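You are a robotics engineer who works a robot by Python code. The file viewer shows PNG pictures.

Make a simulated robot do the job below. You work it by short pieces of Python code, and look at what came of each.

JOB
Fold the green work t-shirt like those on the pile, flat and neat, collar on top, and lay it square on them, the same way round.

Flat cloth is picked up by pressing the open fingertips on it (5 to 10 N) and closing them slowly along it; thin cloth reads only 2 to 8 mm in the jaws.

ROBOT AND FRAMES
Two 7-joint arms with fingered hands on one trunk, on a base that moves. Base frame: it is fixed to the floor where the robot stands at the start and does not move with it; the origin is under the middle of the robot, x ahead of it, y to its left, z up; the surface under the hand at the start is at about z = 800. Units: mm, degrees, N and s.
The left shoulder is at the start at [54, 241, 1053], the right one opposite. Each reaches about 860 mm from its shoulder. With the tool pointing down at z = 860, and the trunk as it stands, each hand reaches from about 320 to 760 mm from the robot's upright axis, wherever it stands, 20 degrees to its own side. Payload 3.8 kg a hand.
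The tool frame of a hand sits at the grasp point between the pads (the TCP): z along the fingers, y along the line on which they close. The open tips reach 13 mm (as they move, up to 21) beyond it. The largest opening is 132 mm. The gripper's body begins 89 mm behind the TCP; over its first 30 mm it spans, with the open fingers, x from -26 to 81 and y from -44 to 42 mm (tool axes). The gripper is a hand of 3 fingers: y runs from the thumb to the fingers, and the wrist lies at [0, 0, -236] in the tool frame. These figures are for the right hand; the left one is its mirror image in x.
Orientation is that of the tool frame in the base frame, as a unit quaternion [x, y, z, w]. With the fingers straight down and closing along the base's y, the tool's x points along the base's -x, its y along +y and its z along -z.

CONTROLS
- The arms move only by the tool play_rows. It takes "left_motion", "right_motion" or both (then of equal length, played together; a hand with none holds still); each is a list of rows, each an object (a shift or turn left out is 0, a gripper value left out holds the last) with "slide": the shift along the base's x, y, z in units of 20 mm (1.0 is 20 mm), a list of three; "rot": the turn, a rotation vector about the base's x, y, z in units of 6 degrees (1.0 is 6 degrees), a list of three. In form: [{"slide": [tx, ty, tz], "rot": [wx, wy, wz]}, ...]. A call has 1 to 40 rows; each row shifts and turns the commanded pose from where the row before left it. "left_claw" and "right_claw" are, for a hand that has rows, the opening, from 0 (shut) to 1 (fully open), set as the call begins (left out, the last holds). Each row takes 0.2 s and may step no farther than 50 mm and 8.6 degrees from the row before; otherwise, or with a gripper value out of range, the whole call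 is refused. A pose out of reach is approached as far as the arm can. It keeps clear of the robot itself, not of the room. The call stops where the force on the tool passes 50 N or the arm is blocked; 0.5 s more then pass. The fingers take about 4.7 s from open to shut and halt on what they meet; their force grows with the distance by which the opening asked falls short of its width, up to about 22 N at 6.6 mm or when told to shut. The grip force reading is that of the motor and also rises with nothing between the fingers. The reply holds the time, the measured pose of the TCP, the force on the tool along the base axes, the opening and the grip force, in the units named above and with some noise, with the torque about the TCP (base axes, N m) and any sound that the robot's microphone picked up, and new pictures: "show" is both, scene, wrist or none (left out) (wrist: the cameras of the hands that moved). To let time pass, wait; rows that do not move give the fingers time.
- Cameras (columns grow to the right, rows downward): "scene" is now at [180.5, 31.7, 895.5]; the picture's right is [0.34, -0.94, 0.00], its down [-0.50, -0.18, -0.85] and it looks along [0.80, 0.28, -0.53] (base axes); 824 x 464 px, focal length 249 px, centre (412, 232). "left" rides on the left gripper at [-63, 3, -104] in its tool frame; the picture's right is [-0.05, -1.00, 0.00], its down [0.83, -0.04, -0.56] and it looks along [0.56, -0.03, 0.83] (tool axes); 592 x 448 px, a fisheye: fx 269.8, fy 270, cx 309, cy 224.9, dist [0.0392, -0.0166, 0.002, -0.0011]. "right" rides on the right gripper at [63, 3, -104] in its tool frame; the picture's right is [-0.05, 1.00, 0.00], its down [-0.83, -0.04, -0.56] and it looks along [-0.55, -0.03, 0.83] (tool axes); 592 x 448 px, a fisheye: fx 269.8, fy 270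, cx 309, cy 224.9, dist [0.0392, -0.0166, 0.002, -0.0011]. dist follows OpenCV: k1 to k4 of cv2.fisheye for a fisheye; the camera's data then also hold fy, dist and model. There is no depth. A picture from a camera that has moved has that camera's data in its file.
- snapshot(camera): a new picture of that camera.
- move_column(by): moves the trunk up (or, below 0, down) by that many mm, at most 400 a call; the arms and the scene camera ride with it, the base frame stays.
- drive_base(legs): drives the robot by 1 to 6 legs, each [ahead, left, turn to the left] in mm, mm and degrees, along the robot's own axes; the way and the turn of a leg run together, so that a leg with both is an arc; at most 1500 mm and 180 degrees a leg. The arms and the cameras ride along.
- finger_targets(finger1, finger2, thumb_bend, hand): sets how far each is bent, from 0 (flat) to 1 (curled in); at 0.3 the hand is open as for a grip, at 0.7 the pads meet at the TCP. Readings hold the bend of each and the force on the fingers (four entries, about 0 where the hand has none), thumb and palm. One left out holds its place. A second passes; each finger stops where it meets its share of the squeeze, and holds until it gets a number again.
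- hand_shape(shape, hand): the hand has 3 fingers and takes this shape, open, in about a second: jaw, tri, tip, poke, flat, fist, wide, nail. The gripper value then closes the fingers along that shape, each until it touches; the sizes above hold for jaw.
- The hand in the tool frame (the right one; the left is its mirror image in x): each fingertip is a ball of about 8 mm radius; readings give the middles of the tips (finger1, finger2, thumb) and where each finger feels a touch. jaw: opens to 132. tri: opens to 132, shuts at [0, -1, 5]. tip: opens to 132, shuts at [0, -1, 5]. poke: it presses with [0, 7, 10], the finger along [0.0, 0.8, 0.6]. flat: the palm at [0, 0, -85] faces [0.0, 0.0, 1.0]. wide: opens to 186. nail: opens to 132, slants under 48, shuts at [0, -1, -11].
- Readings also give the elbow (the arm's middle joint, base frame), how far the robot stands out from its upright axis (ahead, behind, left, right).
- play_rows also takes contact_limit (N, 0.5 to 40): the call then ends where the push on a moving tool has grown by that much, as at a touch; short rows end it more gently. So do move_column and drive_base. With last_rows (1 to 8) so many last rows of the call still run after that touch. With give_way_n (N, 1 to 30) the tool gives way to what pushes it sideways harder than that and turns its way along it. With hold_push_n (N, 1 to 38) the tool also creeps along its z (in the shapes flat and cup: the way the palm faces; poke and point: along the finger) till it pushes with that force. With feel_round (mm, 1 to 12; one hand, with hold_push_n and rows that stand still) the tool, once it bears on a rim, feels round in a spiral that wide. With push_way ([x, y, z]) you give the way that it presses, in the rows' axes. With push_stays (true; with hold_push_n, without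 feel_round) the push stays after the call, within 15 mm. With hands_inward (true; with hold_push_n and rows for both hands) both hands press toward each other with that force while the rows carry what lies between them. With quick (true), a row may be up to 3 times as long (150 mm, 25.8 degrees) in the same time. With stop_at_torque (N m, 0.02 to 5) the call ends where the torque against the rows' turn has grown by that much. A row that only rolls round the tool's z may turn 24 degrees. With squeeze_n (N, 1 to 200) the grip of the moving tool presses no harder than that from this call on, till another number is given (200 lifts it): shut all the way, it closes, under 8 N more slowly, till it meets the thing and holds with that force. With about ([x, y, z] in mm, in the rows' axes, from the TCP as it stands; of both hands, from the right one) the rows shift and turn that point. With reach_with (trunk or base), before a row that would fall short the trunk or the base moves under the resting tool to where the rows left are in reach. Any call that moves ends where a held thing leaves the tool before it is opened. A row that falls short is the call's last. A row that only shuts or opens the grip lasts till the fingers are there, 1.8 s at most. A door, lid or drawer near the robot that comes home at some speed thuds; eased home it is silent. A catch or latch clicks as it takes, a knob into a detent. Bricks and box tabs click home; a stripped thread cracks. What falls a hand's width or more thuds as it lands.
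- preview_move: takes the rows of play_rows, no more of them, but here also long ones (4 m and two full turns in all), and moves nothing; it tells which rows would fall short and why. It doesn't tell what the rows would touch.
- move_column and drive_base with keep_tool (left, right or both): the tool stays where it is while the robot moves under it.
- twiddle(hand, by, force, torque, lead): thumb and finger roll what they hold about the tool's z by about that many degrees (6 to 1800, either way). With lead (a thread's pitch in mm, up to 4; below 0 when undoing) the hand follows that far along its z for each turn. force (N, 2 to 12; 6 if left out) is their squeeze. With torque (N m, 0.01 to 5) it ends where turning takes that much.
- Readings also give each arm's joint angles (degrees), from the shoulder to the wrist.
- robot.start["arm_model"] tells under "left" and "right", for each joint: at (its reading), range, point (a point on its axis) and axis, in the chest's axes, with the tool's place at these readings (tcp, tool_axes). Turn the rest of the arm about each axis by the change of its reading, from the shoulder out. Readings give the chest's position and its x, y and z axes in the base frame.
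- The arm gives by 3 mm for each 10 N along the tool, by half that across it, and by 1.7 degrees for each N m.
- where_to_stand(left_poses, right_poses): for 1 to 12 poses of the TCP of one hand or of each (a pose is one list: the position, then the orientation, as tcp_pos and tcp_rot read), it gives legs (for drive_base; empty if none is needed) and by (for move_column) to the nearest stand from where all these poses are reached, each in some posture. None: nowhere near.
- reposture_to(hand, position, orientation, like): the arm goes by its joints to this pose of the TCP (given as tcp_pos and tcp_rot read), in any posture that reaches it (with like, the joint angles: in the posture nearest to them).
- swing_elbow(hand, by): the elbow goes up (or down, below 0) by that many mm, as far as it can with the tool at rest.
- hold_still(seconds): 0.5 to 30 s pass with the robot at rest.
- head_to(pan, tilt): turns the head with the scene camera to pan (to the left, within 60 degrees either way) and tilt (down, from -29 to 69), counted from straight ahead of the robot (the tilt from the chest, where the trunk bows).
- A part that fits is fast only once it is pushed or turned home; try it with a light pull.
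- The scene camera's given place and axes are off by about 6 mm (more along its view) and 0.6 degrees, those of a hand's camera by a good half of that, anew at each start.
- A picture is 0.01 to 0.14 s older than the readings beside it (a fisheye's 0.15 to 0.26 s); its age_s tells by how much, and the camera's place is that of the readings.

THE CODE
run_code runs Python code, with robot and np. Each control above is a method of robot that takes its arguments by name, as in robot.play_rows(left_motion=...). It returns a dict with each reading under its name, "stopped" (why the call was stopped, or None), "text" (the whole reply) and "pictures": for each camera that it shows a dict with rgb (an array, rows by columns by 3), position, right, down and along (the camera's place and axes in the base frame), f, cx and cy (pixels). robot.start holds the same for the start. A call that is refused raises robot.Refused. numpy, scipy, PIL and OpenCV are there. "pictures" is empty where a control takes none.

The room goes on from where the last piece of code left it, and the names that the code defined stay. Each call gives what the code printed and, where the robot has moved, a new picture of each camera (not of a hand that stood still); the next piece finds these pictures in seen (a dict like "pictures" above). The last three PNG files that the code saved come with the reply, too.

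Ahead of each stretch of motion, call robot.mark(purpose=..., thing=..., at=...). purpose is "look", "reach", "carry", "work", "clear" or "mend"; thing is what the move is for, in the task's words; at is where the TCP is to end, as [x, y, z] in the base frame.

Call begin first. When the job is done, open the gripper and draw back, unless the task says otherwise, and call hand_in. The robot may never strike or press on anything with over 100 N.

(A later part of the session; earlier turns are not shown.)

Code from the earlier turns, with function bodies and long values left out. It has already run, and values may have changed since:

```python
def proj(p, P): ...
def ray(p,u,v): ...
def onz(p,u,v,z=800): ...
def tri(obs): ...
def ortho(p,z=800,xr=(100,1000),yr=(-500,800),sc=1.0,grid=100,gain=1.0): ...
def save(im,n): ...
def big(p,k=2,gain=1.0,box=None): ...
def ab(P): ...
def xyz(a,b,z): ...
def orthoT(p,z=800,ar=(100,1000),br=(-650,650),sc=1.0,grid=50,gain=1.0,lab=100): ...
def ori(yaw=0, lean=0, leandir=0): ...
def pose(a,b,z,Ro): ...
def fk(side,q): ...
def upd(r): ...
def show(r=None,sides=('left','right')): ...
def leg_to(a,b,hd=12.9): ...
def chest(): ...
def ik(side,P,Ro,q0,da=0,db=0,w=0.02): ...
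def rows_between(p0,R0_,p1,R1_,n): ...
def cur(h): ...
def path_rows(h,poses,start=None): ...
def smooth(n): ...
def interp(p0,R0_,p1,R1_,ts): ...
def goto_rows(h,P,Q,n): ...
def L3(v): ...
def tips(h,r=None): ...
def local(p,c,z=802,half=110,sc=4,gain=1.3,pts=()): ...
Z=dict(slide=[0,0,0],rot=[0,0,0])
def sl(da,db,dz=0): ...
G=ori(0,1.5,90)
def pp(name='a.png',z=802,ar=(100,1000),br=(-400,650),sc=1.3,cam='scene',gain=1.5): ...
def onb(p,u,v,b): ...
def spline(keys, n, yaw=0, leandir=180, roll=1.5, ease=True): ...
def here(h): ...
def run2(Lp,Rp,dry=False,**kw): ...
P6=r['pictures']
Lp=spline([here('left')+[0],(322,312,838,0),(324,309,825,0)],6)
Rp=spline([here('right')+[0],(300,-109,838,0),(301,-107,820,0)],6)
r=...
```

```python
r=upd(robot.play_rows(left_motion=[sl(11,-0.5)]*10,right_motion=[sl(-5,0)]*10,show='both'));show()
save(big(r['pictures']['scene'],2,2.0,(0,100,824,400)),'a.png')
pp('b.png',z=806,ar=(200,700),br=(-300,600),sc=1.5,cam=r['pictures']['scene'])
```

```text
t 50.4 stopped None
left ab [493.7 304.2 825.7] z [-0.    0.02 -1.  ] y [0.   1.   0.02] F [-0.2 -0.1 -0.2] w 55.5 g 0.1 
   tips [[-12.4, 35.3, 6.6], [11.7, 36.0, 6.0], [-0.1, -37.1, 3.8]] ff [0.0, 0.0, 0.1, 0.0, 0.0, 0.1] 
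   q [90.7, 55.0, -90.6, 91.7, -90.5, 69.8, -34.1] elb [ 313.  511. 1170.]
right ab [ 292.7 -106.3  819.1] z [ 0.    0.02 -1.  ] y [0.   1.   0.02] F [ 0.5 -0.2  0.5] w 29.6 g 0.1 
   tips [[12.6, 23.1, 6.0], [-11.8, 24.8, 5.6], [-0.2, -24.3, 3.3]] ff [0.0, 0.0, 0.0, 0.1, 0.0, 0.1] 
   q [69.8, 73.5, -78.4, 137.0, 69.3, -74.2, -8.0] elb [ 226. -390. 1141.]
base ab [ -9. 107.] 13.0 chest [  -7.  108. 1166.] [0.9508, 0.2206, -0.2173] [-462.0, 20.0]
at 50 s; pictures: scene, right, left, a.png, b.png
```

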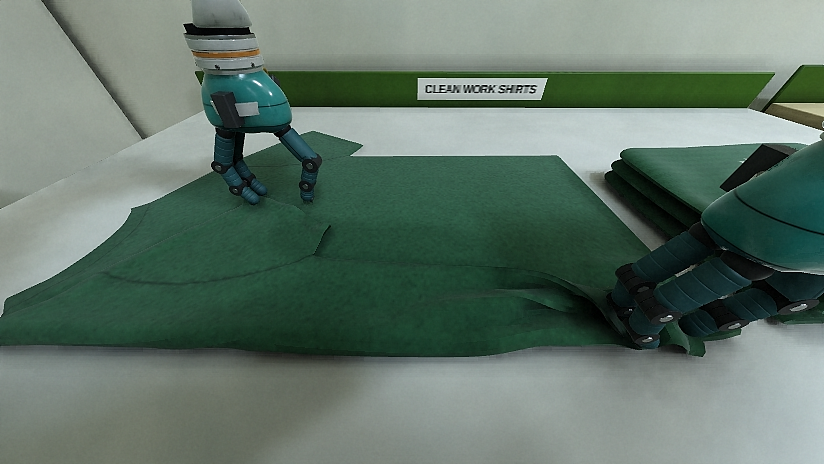

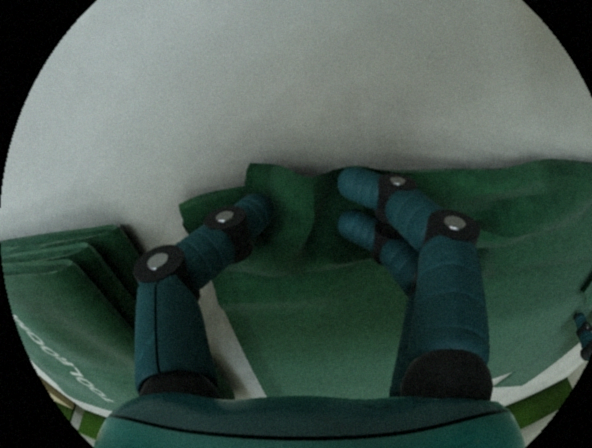

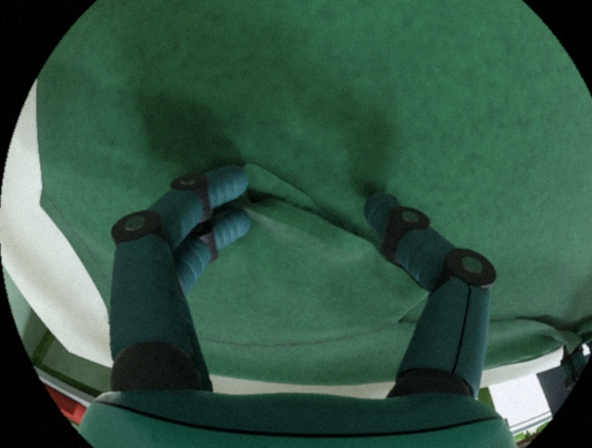

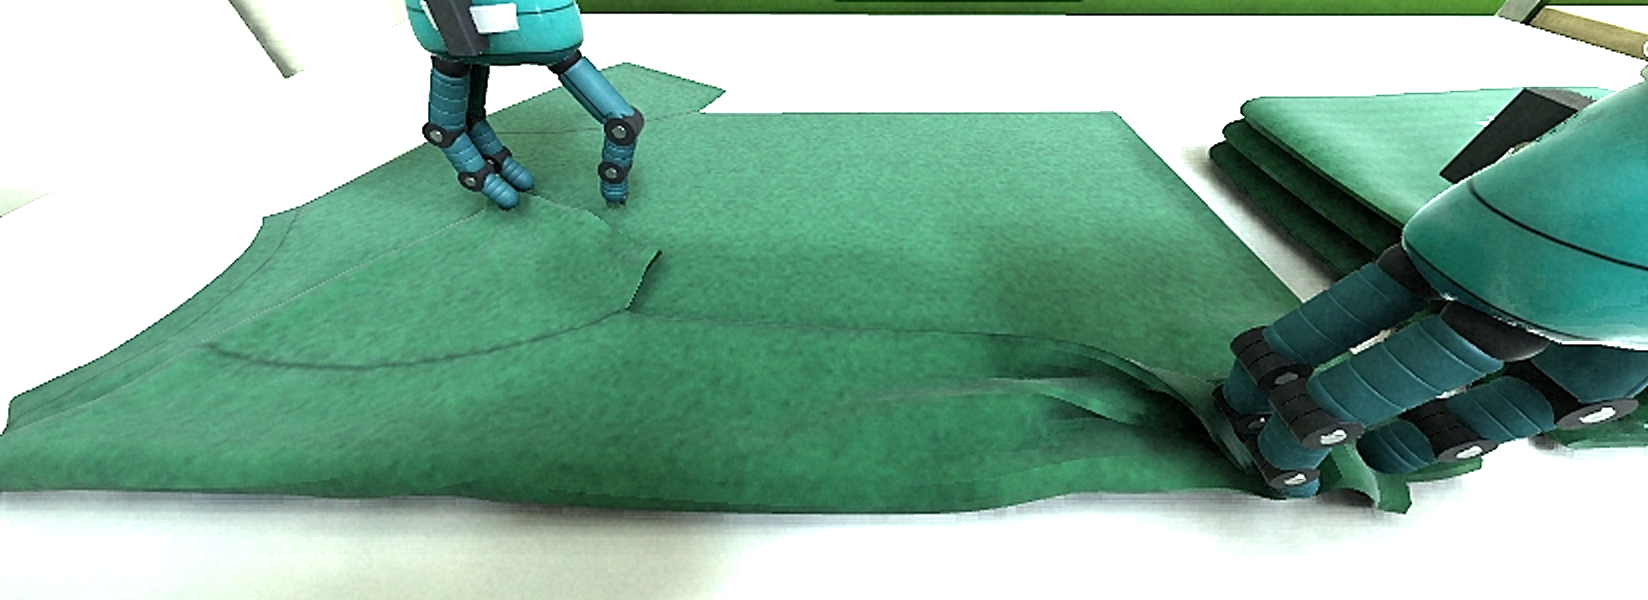

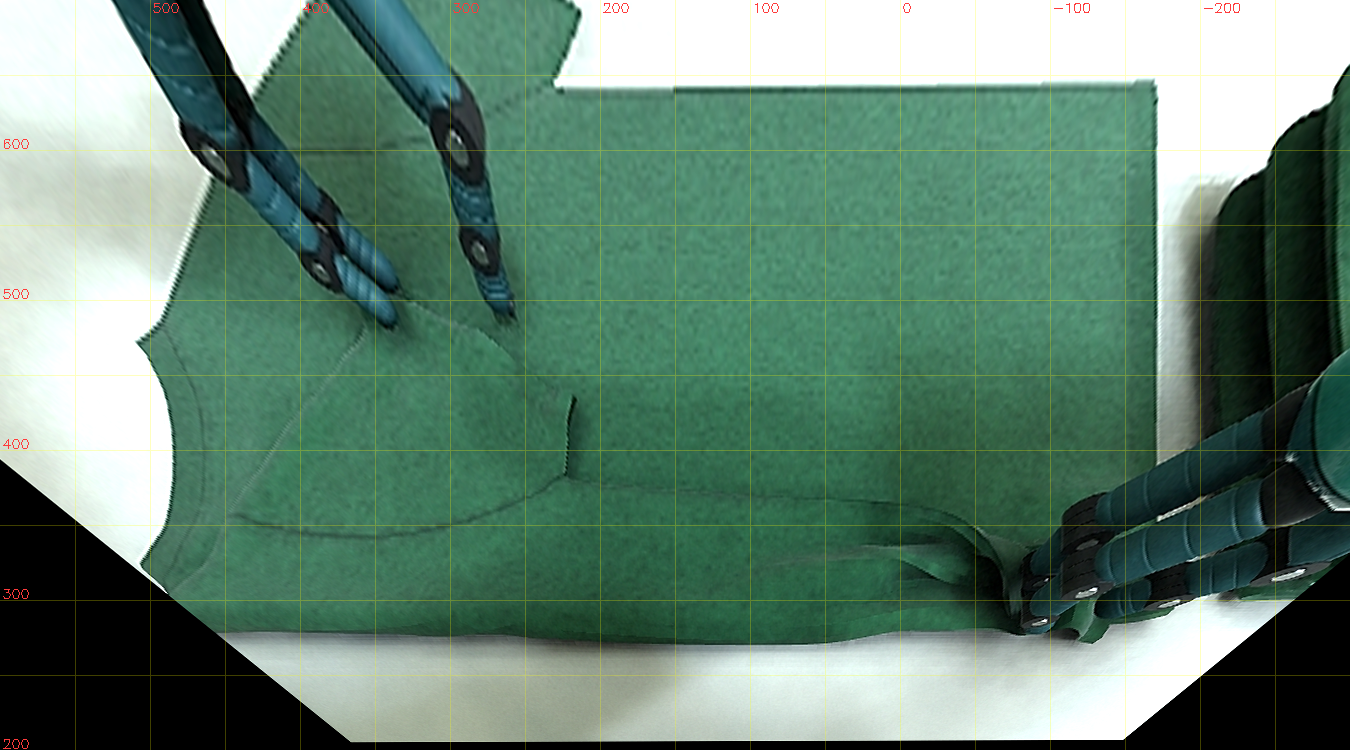

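```python
robot.mark(purpose='mend',thing='folded-back hem corner',at=L3(xyz(288,-110,824)))
Lp=spline([here('left')+[0],(505,310,850,0),(540,330,900,0)],9)
p0=here('right')
Rp=[(xyz(p0[0]-1,p0[1]-1,822.5),G),(xyz(289,-110,824),G)]+[(xyz(289,-110,824),G)]*7
r=run2(Lp,Rp,right_claw=0,show='both')
save(big(r['pictures']['scene'],5,2.2,(500,230,800,390)),'a.png')
save(big(r['pictures']['right'],5,2.2,(160,120,460,290)),'b.png')
```

```text
t 52.7 stopped None
left ab [539.4 329.1 899.6] z [-0.    0.03 -1.  ] y [0.   1.   0.03] F [-0.2  0.  -0.1] w 55.5 g 0.0 
   tips [[-12.4, 35.3, 6.6], [11.7, 36.0, 6.0], [-0.1, -37.1, 3.8]] ff [0.1, 0.1, 0.0, 0.0, 0.1, 0.0] 
   q [96.6, 56.1, -87.9, 82.2, -83.3, 77.3, -44.7] elb [ 314.  507. 1204.]
right ab [ 289.3 -110.2  823.8] z [-0.    0.03 -1.  ] y [-0.01  1.    0.03] F [0.1 0.1 0.4] w 0.0 g 22.0 
   tips [[11.4, 4.7, 5.0], [-12.1, 4.5, 5.6], [0.1, -8.3, 5.5]] ff [0.0, 0.0, 0.1, 0.1, 0.0, 0.0] 
   q [69.5, 75.1, -78.1, 137.9, 69.9, -73.4, -9.2] elb [ 219. -395. 1147.]
base ab [ -9. 107.] 13.0 chest [  -8.  108. 1167.] [0.9514, 0.2208, -0.2146] [-462.0, 20.0]
at 53 s; pictures: scene, right, left, a.png, b.png
```

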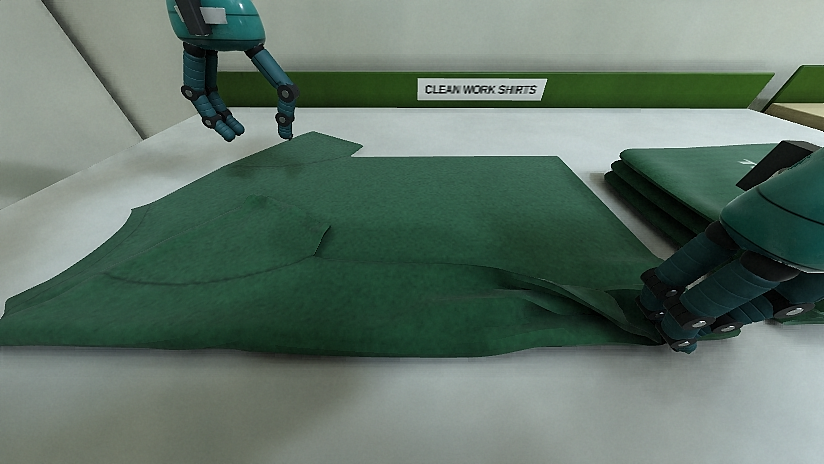

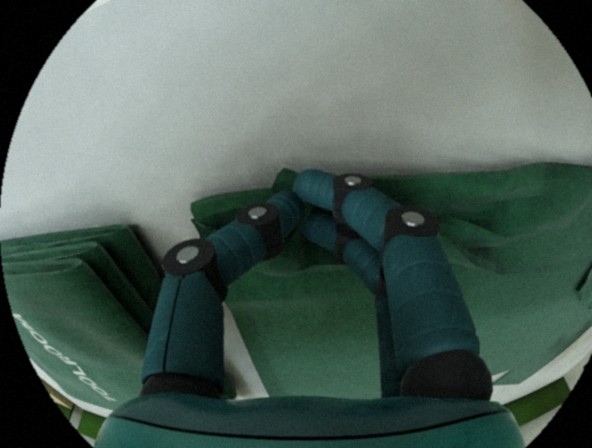

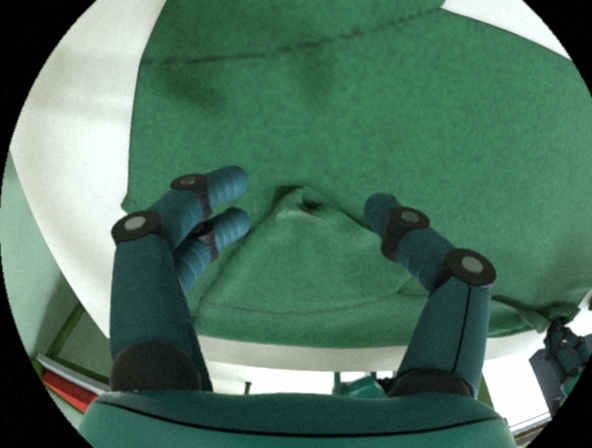

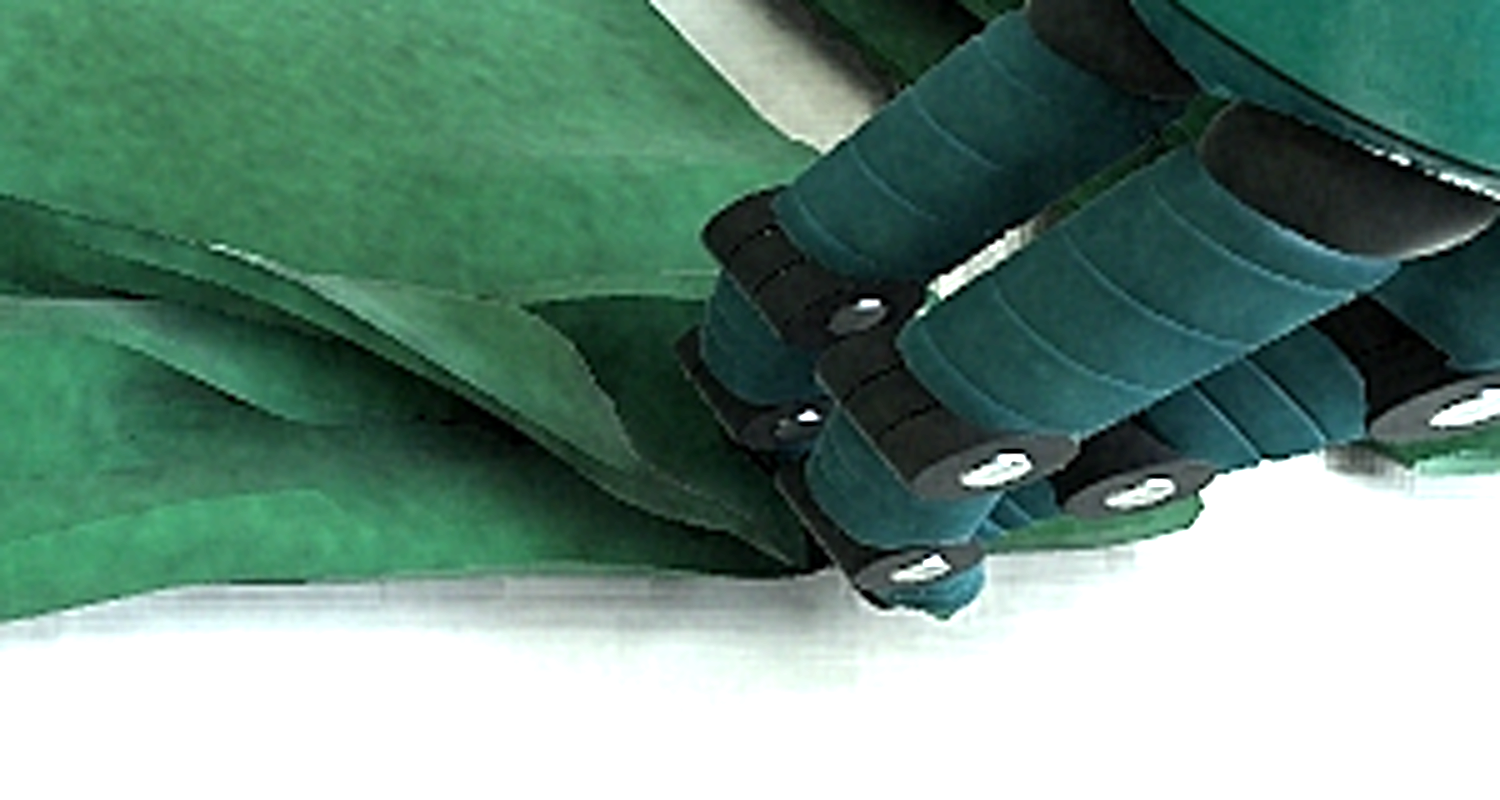

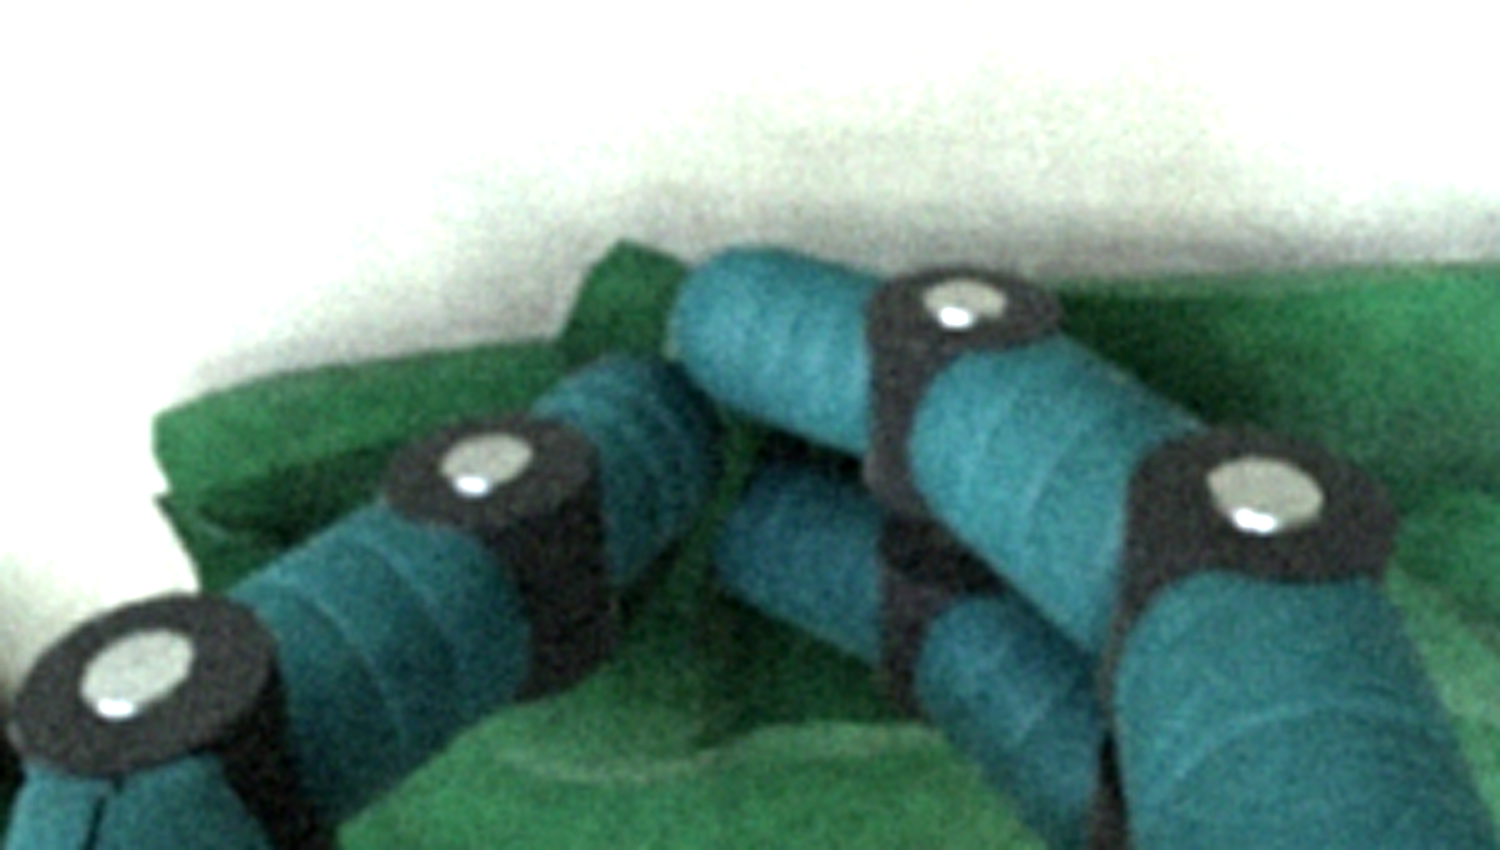

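```python
robot.mark(purpose='mend',thing='folded-back hem corner',at=L3(xyz(378,-138,838)))
Rp=spline([here('right')+[0],(297,-118,868,18),(335,-130,872,38),(375,-137,845,52)],15)
r=run2(None,Rp,show='both')
save(big(r['pictures']['scene'],4,2.2,(420,190,800,390)),'a.png')
save(big(r['pictures']['right'],4,2.2,(160,100,560,310)),'b.png')
```

```text
t 56.2 stopped None
left ab [539.5 329.4 900. ] z [-0.    0.03 -1.  ] y [0.   1.   0.03] F [ 0.3  0.2 -0.1] w 55.5 g 0.0 
   tips [[-12.4, 35.3, 6.6], [11.7, 36.0, 6.0], [-0.1, -37.1, 3.8]] ff [0.0, 0.0, 0.0, 0.1, 0.0, 0.0] 
   q [96.6, 56.1, -88.0, 82.2, -83.4, 77.3, -44.6] elb [ 314.  507. 1204.]
right ab [ 374.7 -136.3  845.9] z [-0.79  0.03 -0.62] y [0.02 1.   0.02] F [0.5 0.4 0.3] w 0.0 g 22.1 
   tips [[11.8, 3.8, 5.7], [-12.1, 4.5, 5.6], [0.1, -8.3, 5.5]] ff [0.0, 0.1, 0.1, 0.1, 0.1, 0.0] 
   q [81.9, 47.4, -87.9, 64.3, 121.6, -108.7, -56.6] elb [ 321. -272. 1114.]
base ab [ -9. 107.] 13.0 chest [  -8.  108. 1167.] [0.9515, 0.2208, -0.2141] [-462.0, 20.0]
at 56 s; pictures: scene, right, a.png, b.png
```

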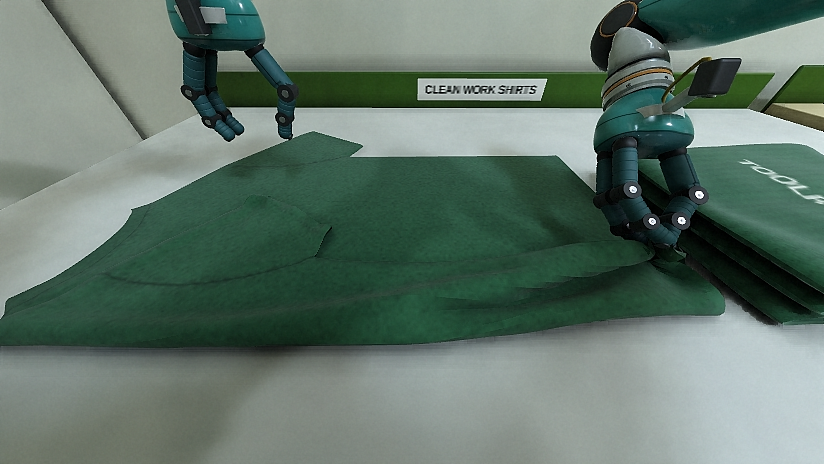

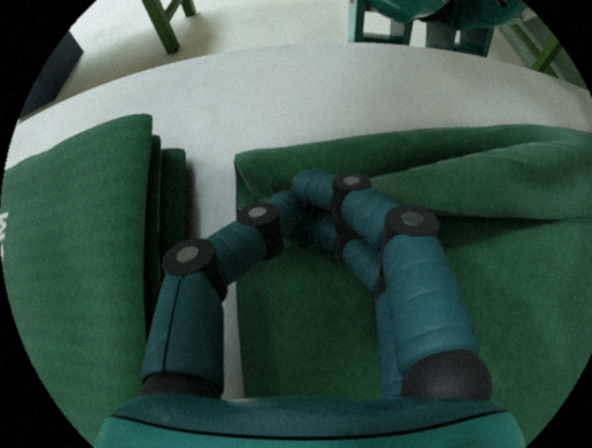

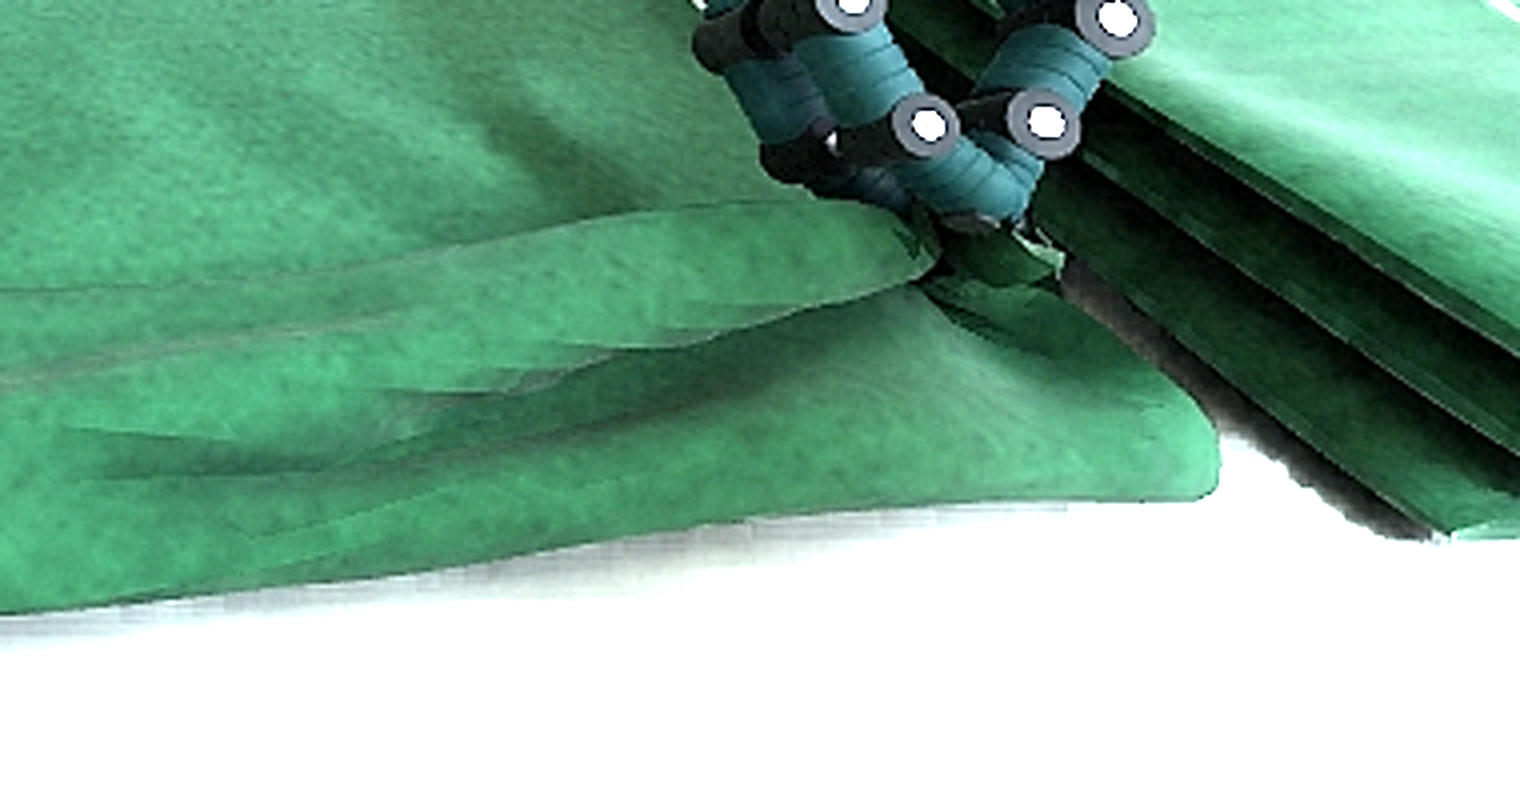

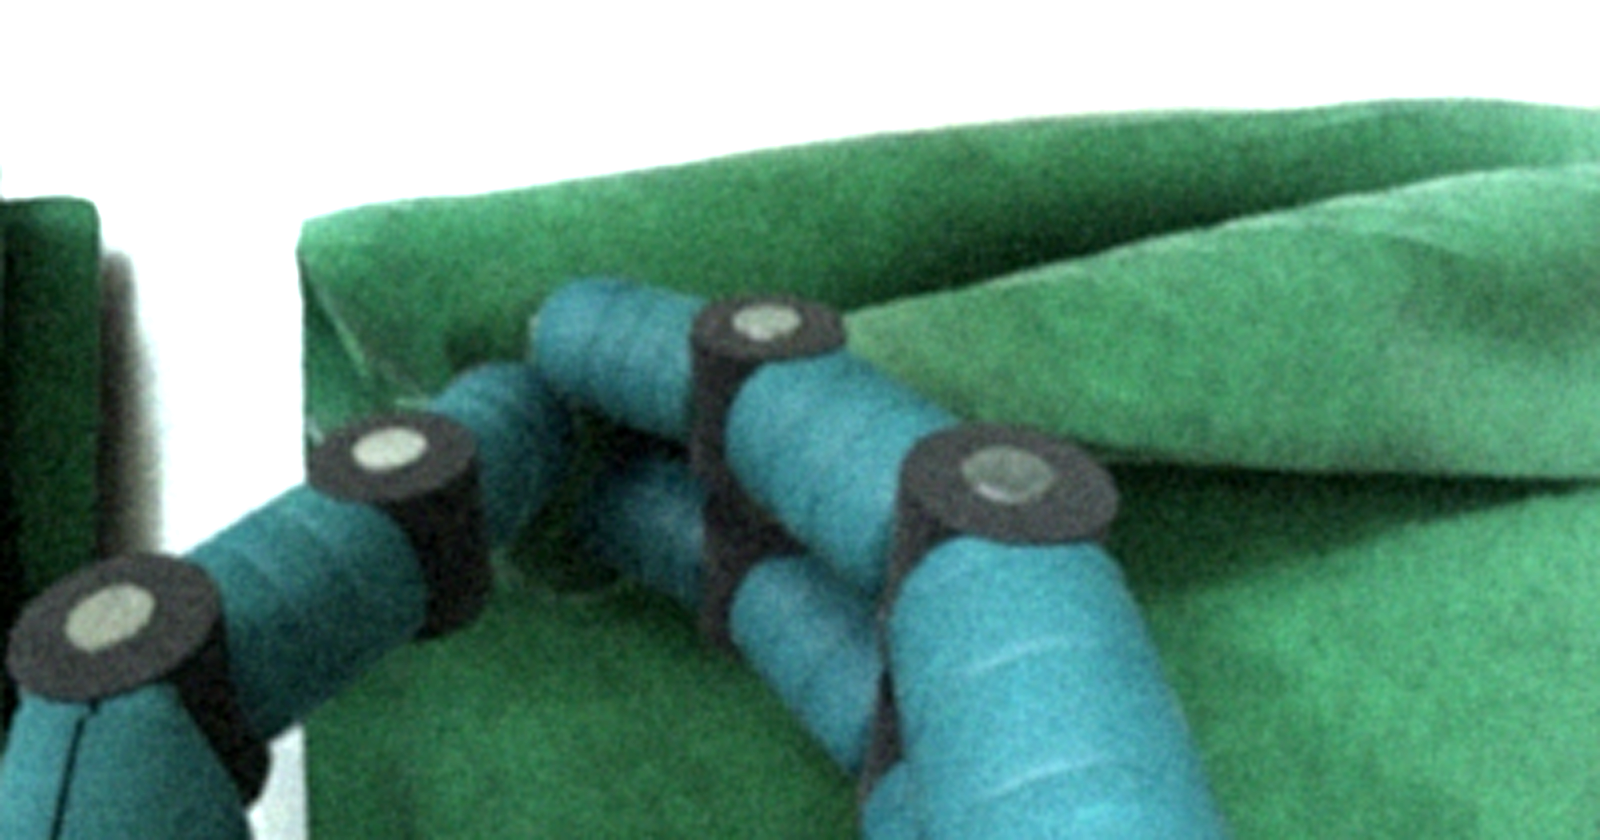

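```python
pp('b.png',z=806,ar=(200,700),br=(-300,600),sc=1.5,cam='scene')
pp('a.png',z=806,ar=(200,500),br=(-250,250),sc=2.5,cam='right',gain=1.8)
```

```text
at 56 s; pictures: b.png, a.png
```

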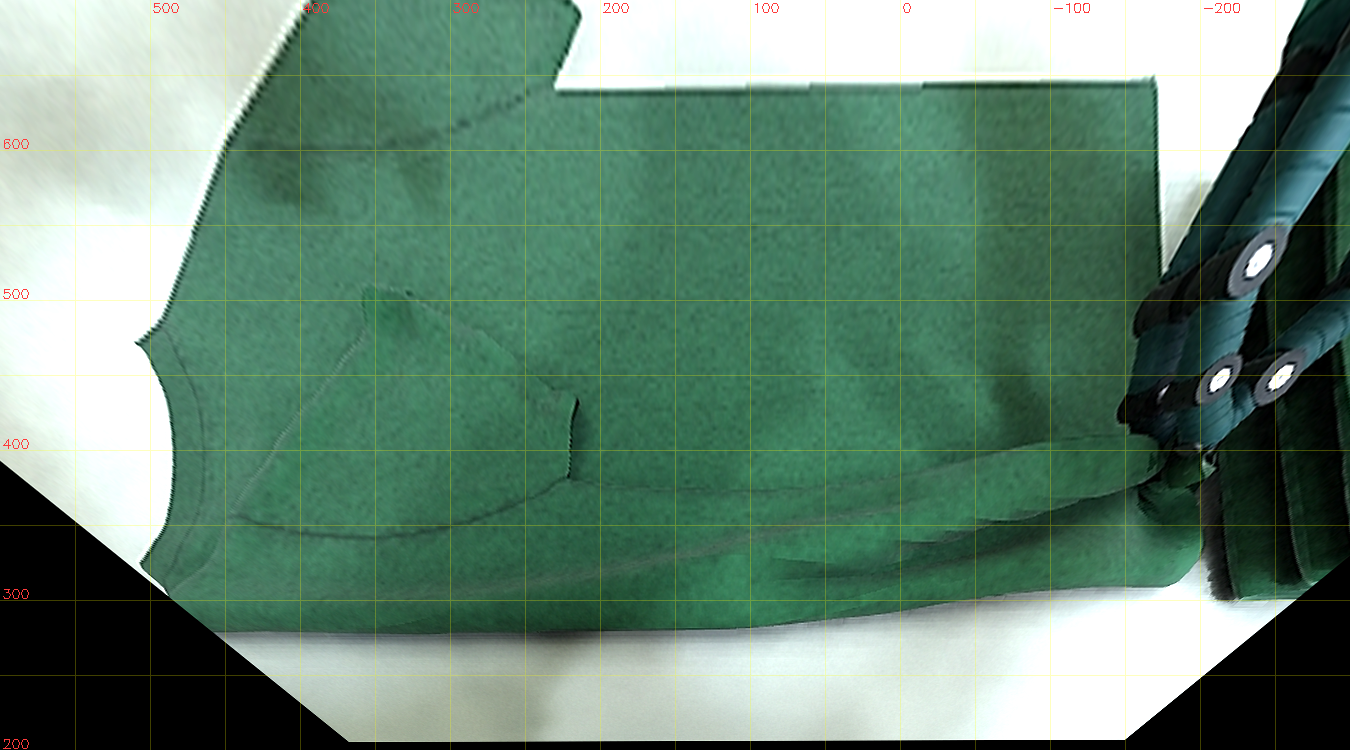

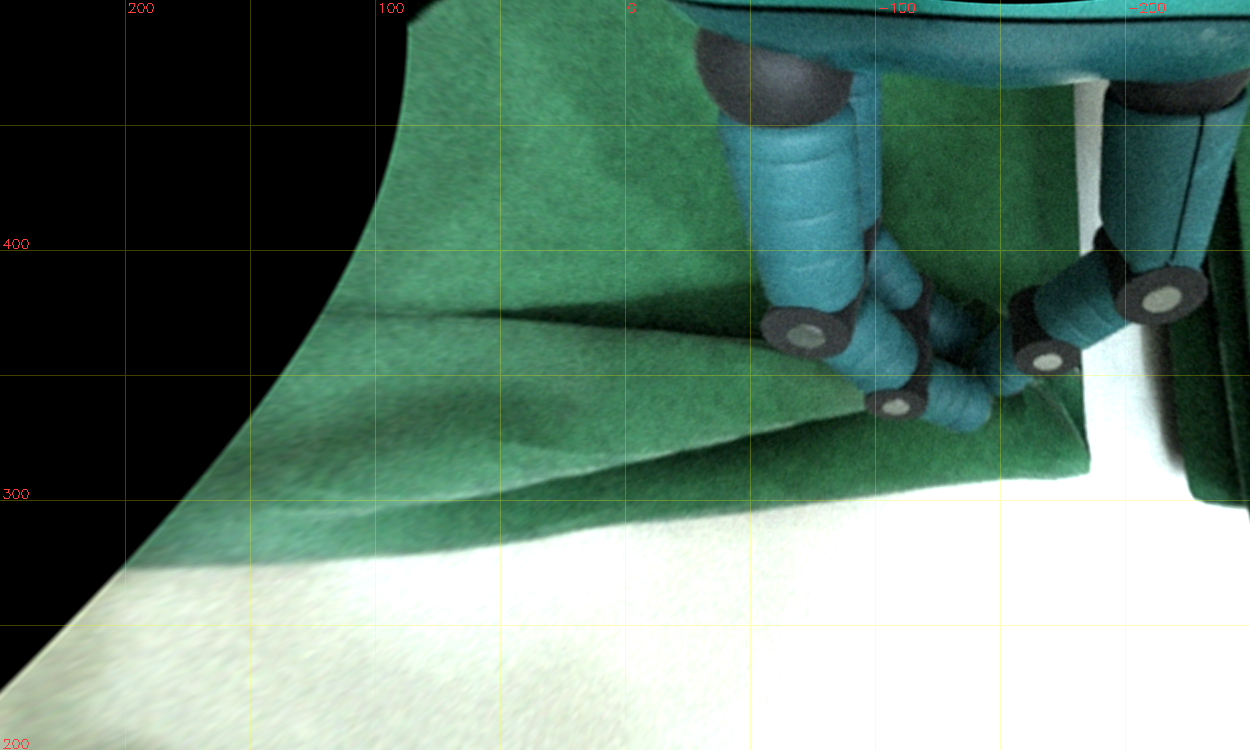

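```python
Rp=spline([here('right')+[52],(362,-136,842,55),(352,-135,835,56)],6)
r=run2(None,Rp)
r=upd(robot.play_rows(right_motion=[Z]*6,right_claw=0.3,show='both'));show(sides=('right',))
save(big(r['pictures']['scene'],4,2.2,(420,190,800,390)),'a.png')
pp('b.png',z=806,ar=(200,500),br=(-250,250),sc=2.5,cam=r['pictures']['right'],gain=1.8)
```

```text
t 58.0 stopped None
left ab [539.7 329.4 899.8] z [-0.    0.03 -1.  ] y [0.   1.   0.03] F [-0.1  0.  -0.3] w 55.5 g 0.0 
   tips [[-12.4, 35.3, 6.6], [11.7, 36.0, 6.0], [-0.1, -37.1, 3.8]] ff [0.1, 0.0, 0.0, 0.0, 0.1, 0.1] 
   q [96.7, 56.1, -88.0, 82.2, -83.4, 77.3, -44.7] elb [ 314.  507. 1204.]
right ab [ 352.  -135.7  834.1] z [-0.83  0.02 -0.56] y [0.02 1.   0.01] F [0.4 0.2 0.7] w 0.0 g 22.3 
   tips [[11.8, 3.8, 5.7], [-12.1, 4.5, 5.6], [0.1, -8.3, 5.5]] ff [0.1, 0.1, 0.0, 0.0, 0.0, 0.1] 
   q [81.7, 47.1, -92.8, 65.7, 125.3, -107.4, -56.6] elb [ 320. -271. 1110.]
base ab [ -9. 107.] 13.0 chest [  -8.  108. 1167.] [0.9514, 0.2208, -0.2146] [-462.0, 20.0]
t 60.0 stopped None
right ab [ 352.4 -135.6  834.4] z [-0.83  0.02 -0.56] y [0.02 1.   0.01] F [0.3 0.  0.7] w 40.3 g 0.1 
   tips [[11.7, 27.8, 5.1], [-12.2, 28.2, 4.9], [0.1, -28.3, 3.8]] ff [0.0, 0.1, 0.1, 0.1, 0.0, 0.1] 
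   q [81.8, 47.0, -92.8, 65.7, 125.3, -107.5, -56.6] elb [ 320. -270. 1110.]
base ab [ -9. 107.] 13.0 chest [  -8.  108. 1167.] [0.9514, 0.2208, -0.2146] [-462.0, 20.0]
at 60 s; pictures: scene, right, a.png, b.png
```

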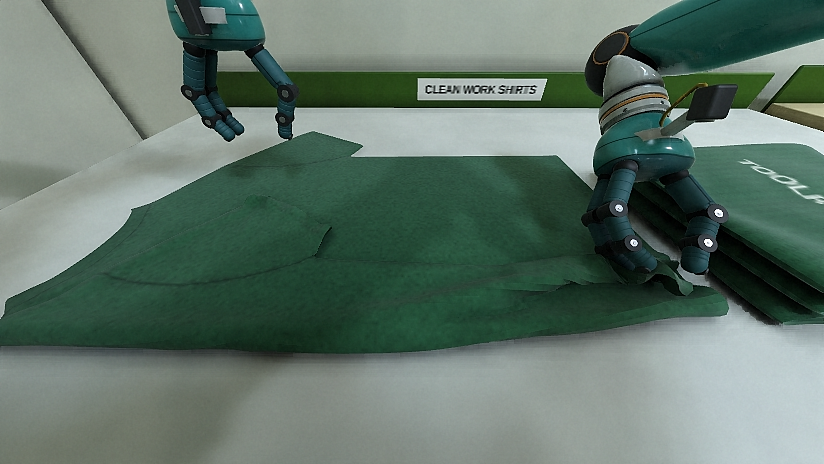

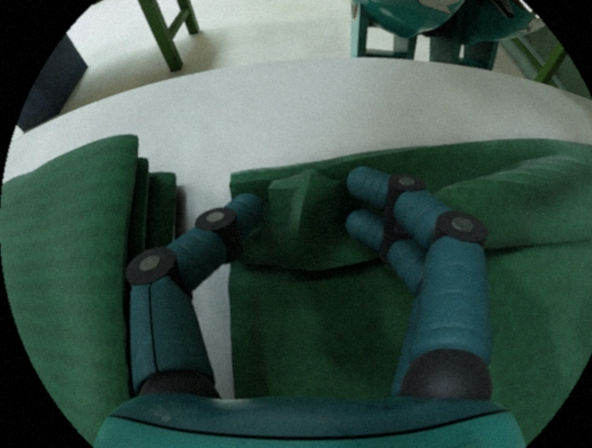

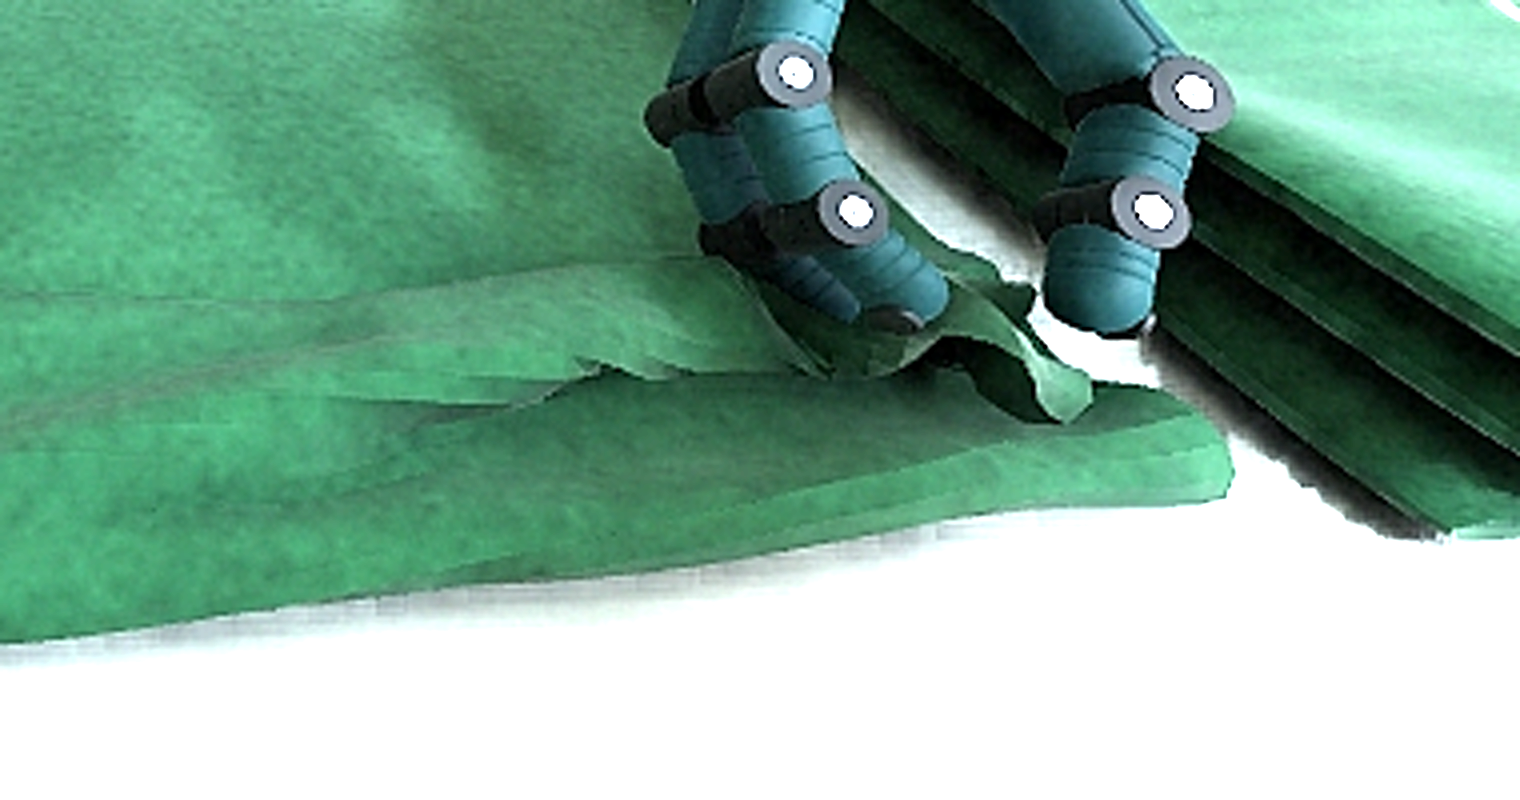

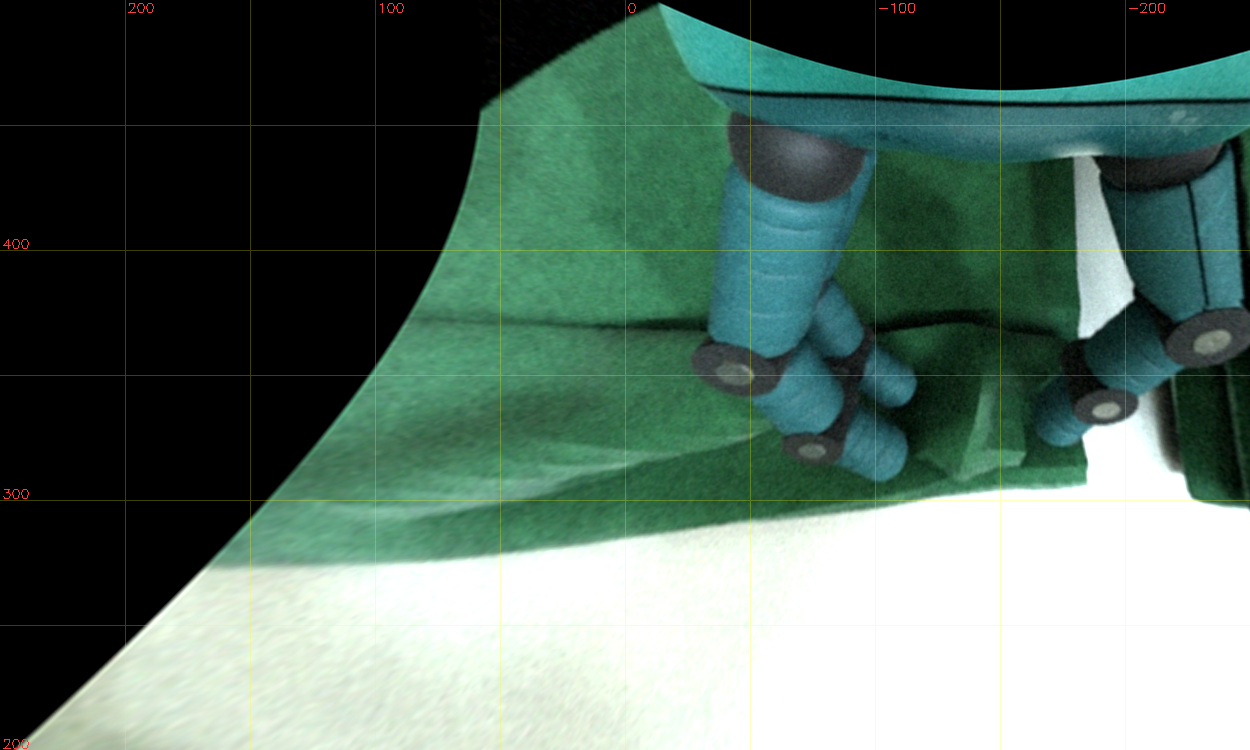

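```python
robot.mark(purpose='mend',thing='folded-back hem corner',at=L3(xyz(430,-135,823)))
Rp=spline([here('right')+[56],(350,-135,865,42),(320,-133,870,20),(292,-131,850,4),(293,-130,828,0)],16)
r=run2(None,Rp,show='both')
save(local(r['pictures']['right'],(340,-110),z=816,gain=1.8,pts=[ab(t) for t in tips('right')]),'a.png')
```

```text
t 63.6 stopped None
left ab [539.6 329.3 899.8] z [-0.    0.03 -1.  ] y [0.   1.   0.03] F [-0.4  0.1 -0.2] w 55.5 g 0.1 
   tips [[-12.4, 35.3, 6.6], [11.7, 36.0, 6.0], [-0.1, -37.1, 3.8]] ff [0.0, 0.0, 0.0, 0.0, 0.0, 0.0] 
   q [96.6, 56.1, -88.0, 82.1, -83.4, 77.3, -44.7] elb [ 314.  507. 1204.]
right ab [ 293.  -130.2  828. ] z [-0.    0.02 -1.  ] y [-0.01  1.    0.02] F [ 0.2 -0.1  0.5] w 40.3 g 0.0 
   tips [[11.7, 27.8, 5.1], [-12.2, 28.2, 4.9], [0.1, -28.3, 3.8]] ff [0.0, 0.0, 0.0, 0.0, 0.1, 0.0] 
   q [82.5, 79.4, -93.6, 137.5, 71.9, -65.0, -10.5] elb [ 219. -396. 1192.]
base ab [ -9. 107.] 13.0 chest [  -8.  108. 1167.] [0.9515, 0.2208, -0.2142] [-462.0, 20.0]
at 64 s; pictures: scene, right, a.png
```

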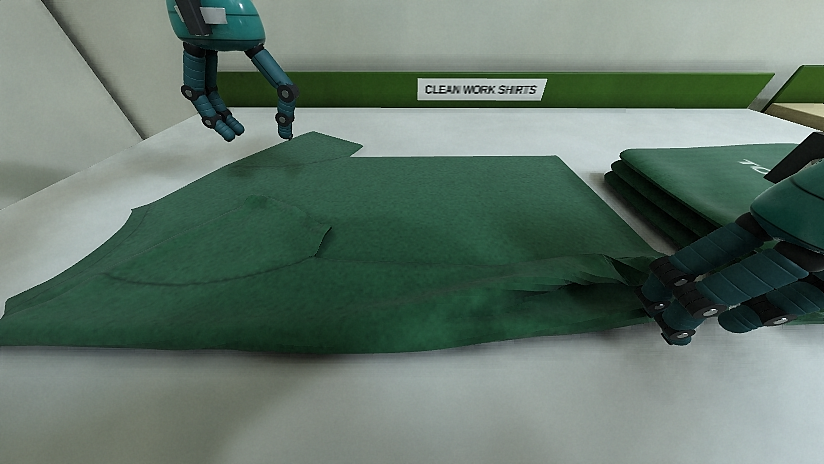

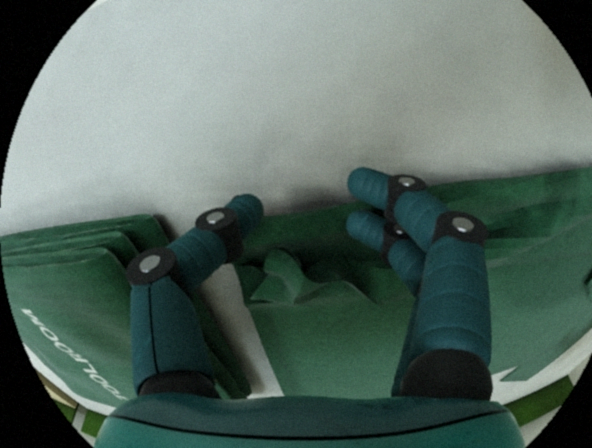

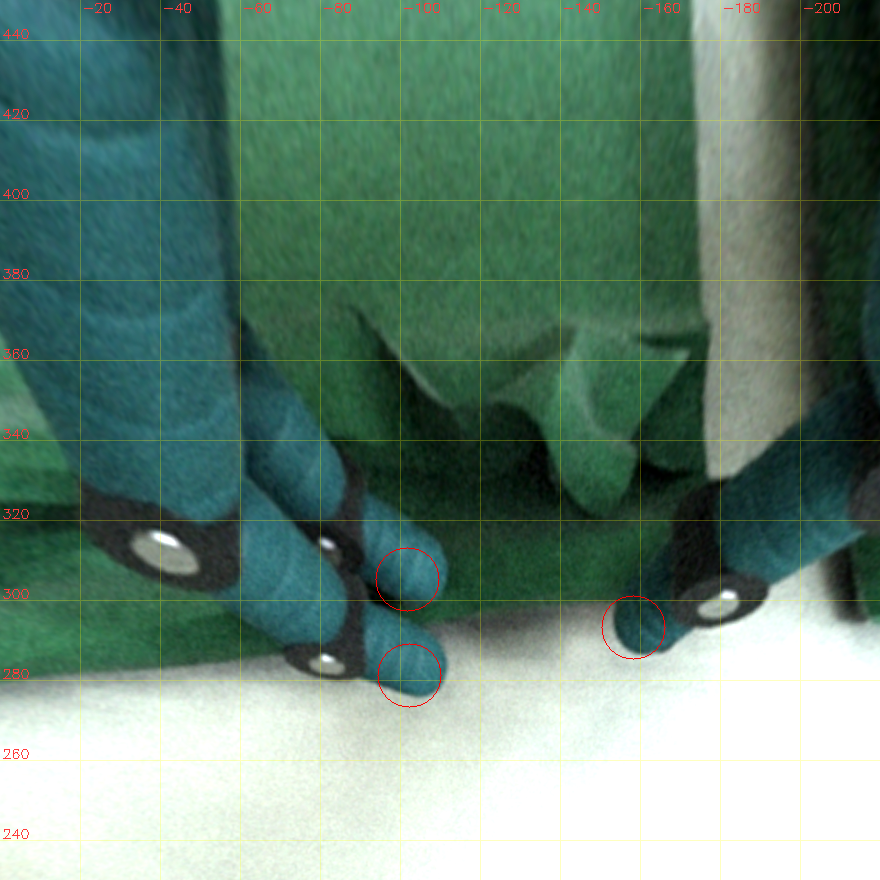

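```python
Rp=spline([here('right')+[0],(322,-123,826,0),(352,-123,823,0),(385,-125,822,0),(415,-128,821,0),(445,-130,822,0)],18)
r=run2(None,Rp,show='both')
save(big(r['pictures']['scene'],4,2.2,(400,170,800,390)),'a.png')
pp('b.png',z=806,ar=(200,700),br=(-300,600),sc=1.5,cam=r['pictures']['scene'])
```

```text
t 67.5 stopped None
left ab [539.5 329.4 899.7] z [-0.    0.03 -1.  ] y [0.   1.   0.03] F [-0.   0.3 -0.3] w 55.5 g 0.0 
   tips [[-12.4, 35.3, 6.6], [11.7, 36.0, 6.0], [-0.1, -37.1, 3.8]] ff [0.0, 0.0, 0.0, 0.0, 0.0, 0.0] 
   q [96.6, 56.0, -88.0, 82.1, -83.4, 77.3, -44.7] elb [ 314.  507. 1204.]
right ab [ 444.5 -129.7  821.9] z [-0.    0.02 -1.  ] y [-0.01  1.    0.02] F [-0.1 -0.1  0.5] w 40.3 g 0.1 
   tips [[11.7, 27.8, 5.1], [-12.2, 28.2, 4.9], [0.1, -28.3, 3.8]] ff [0.1, 0.1, 0.1, 0.0, 0.0, 0.0] 
   q [86.2, 66.8, -90.0, 104.8, 87.0, -65.7, -33.2] elb [ 274. -349. 1177.]
base ab [ -9. 107.] 13.0 chest [  -8.  108. 1167.] [0.9516, 0.2208, -0.2139] [-462.0, 20.0]
at 68 s; pictures: scene, right, a.png, b.png
```

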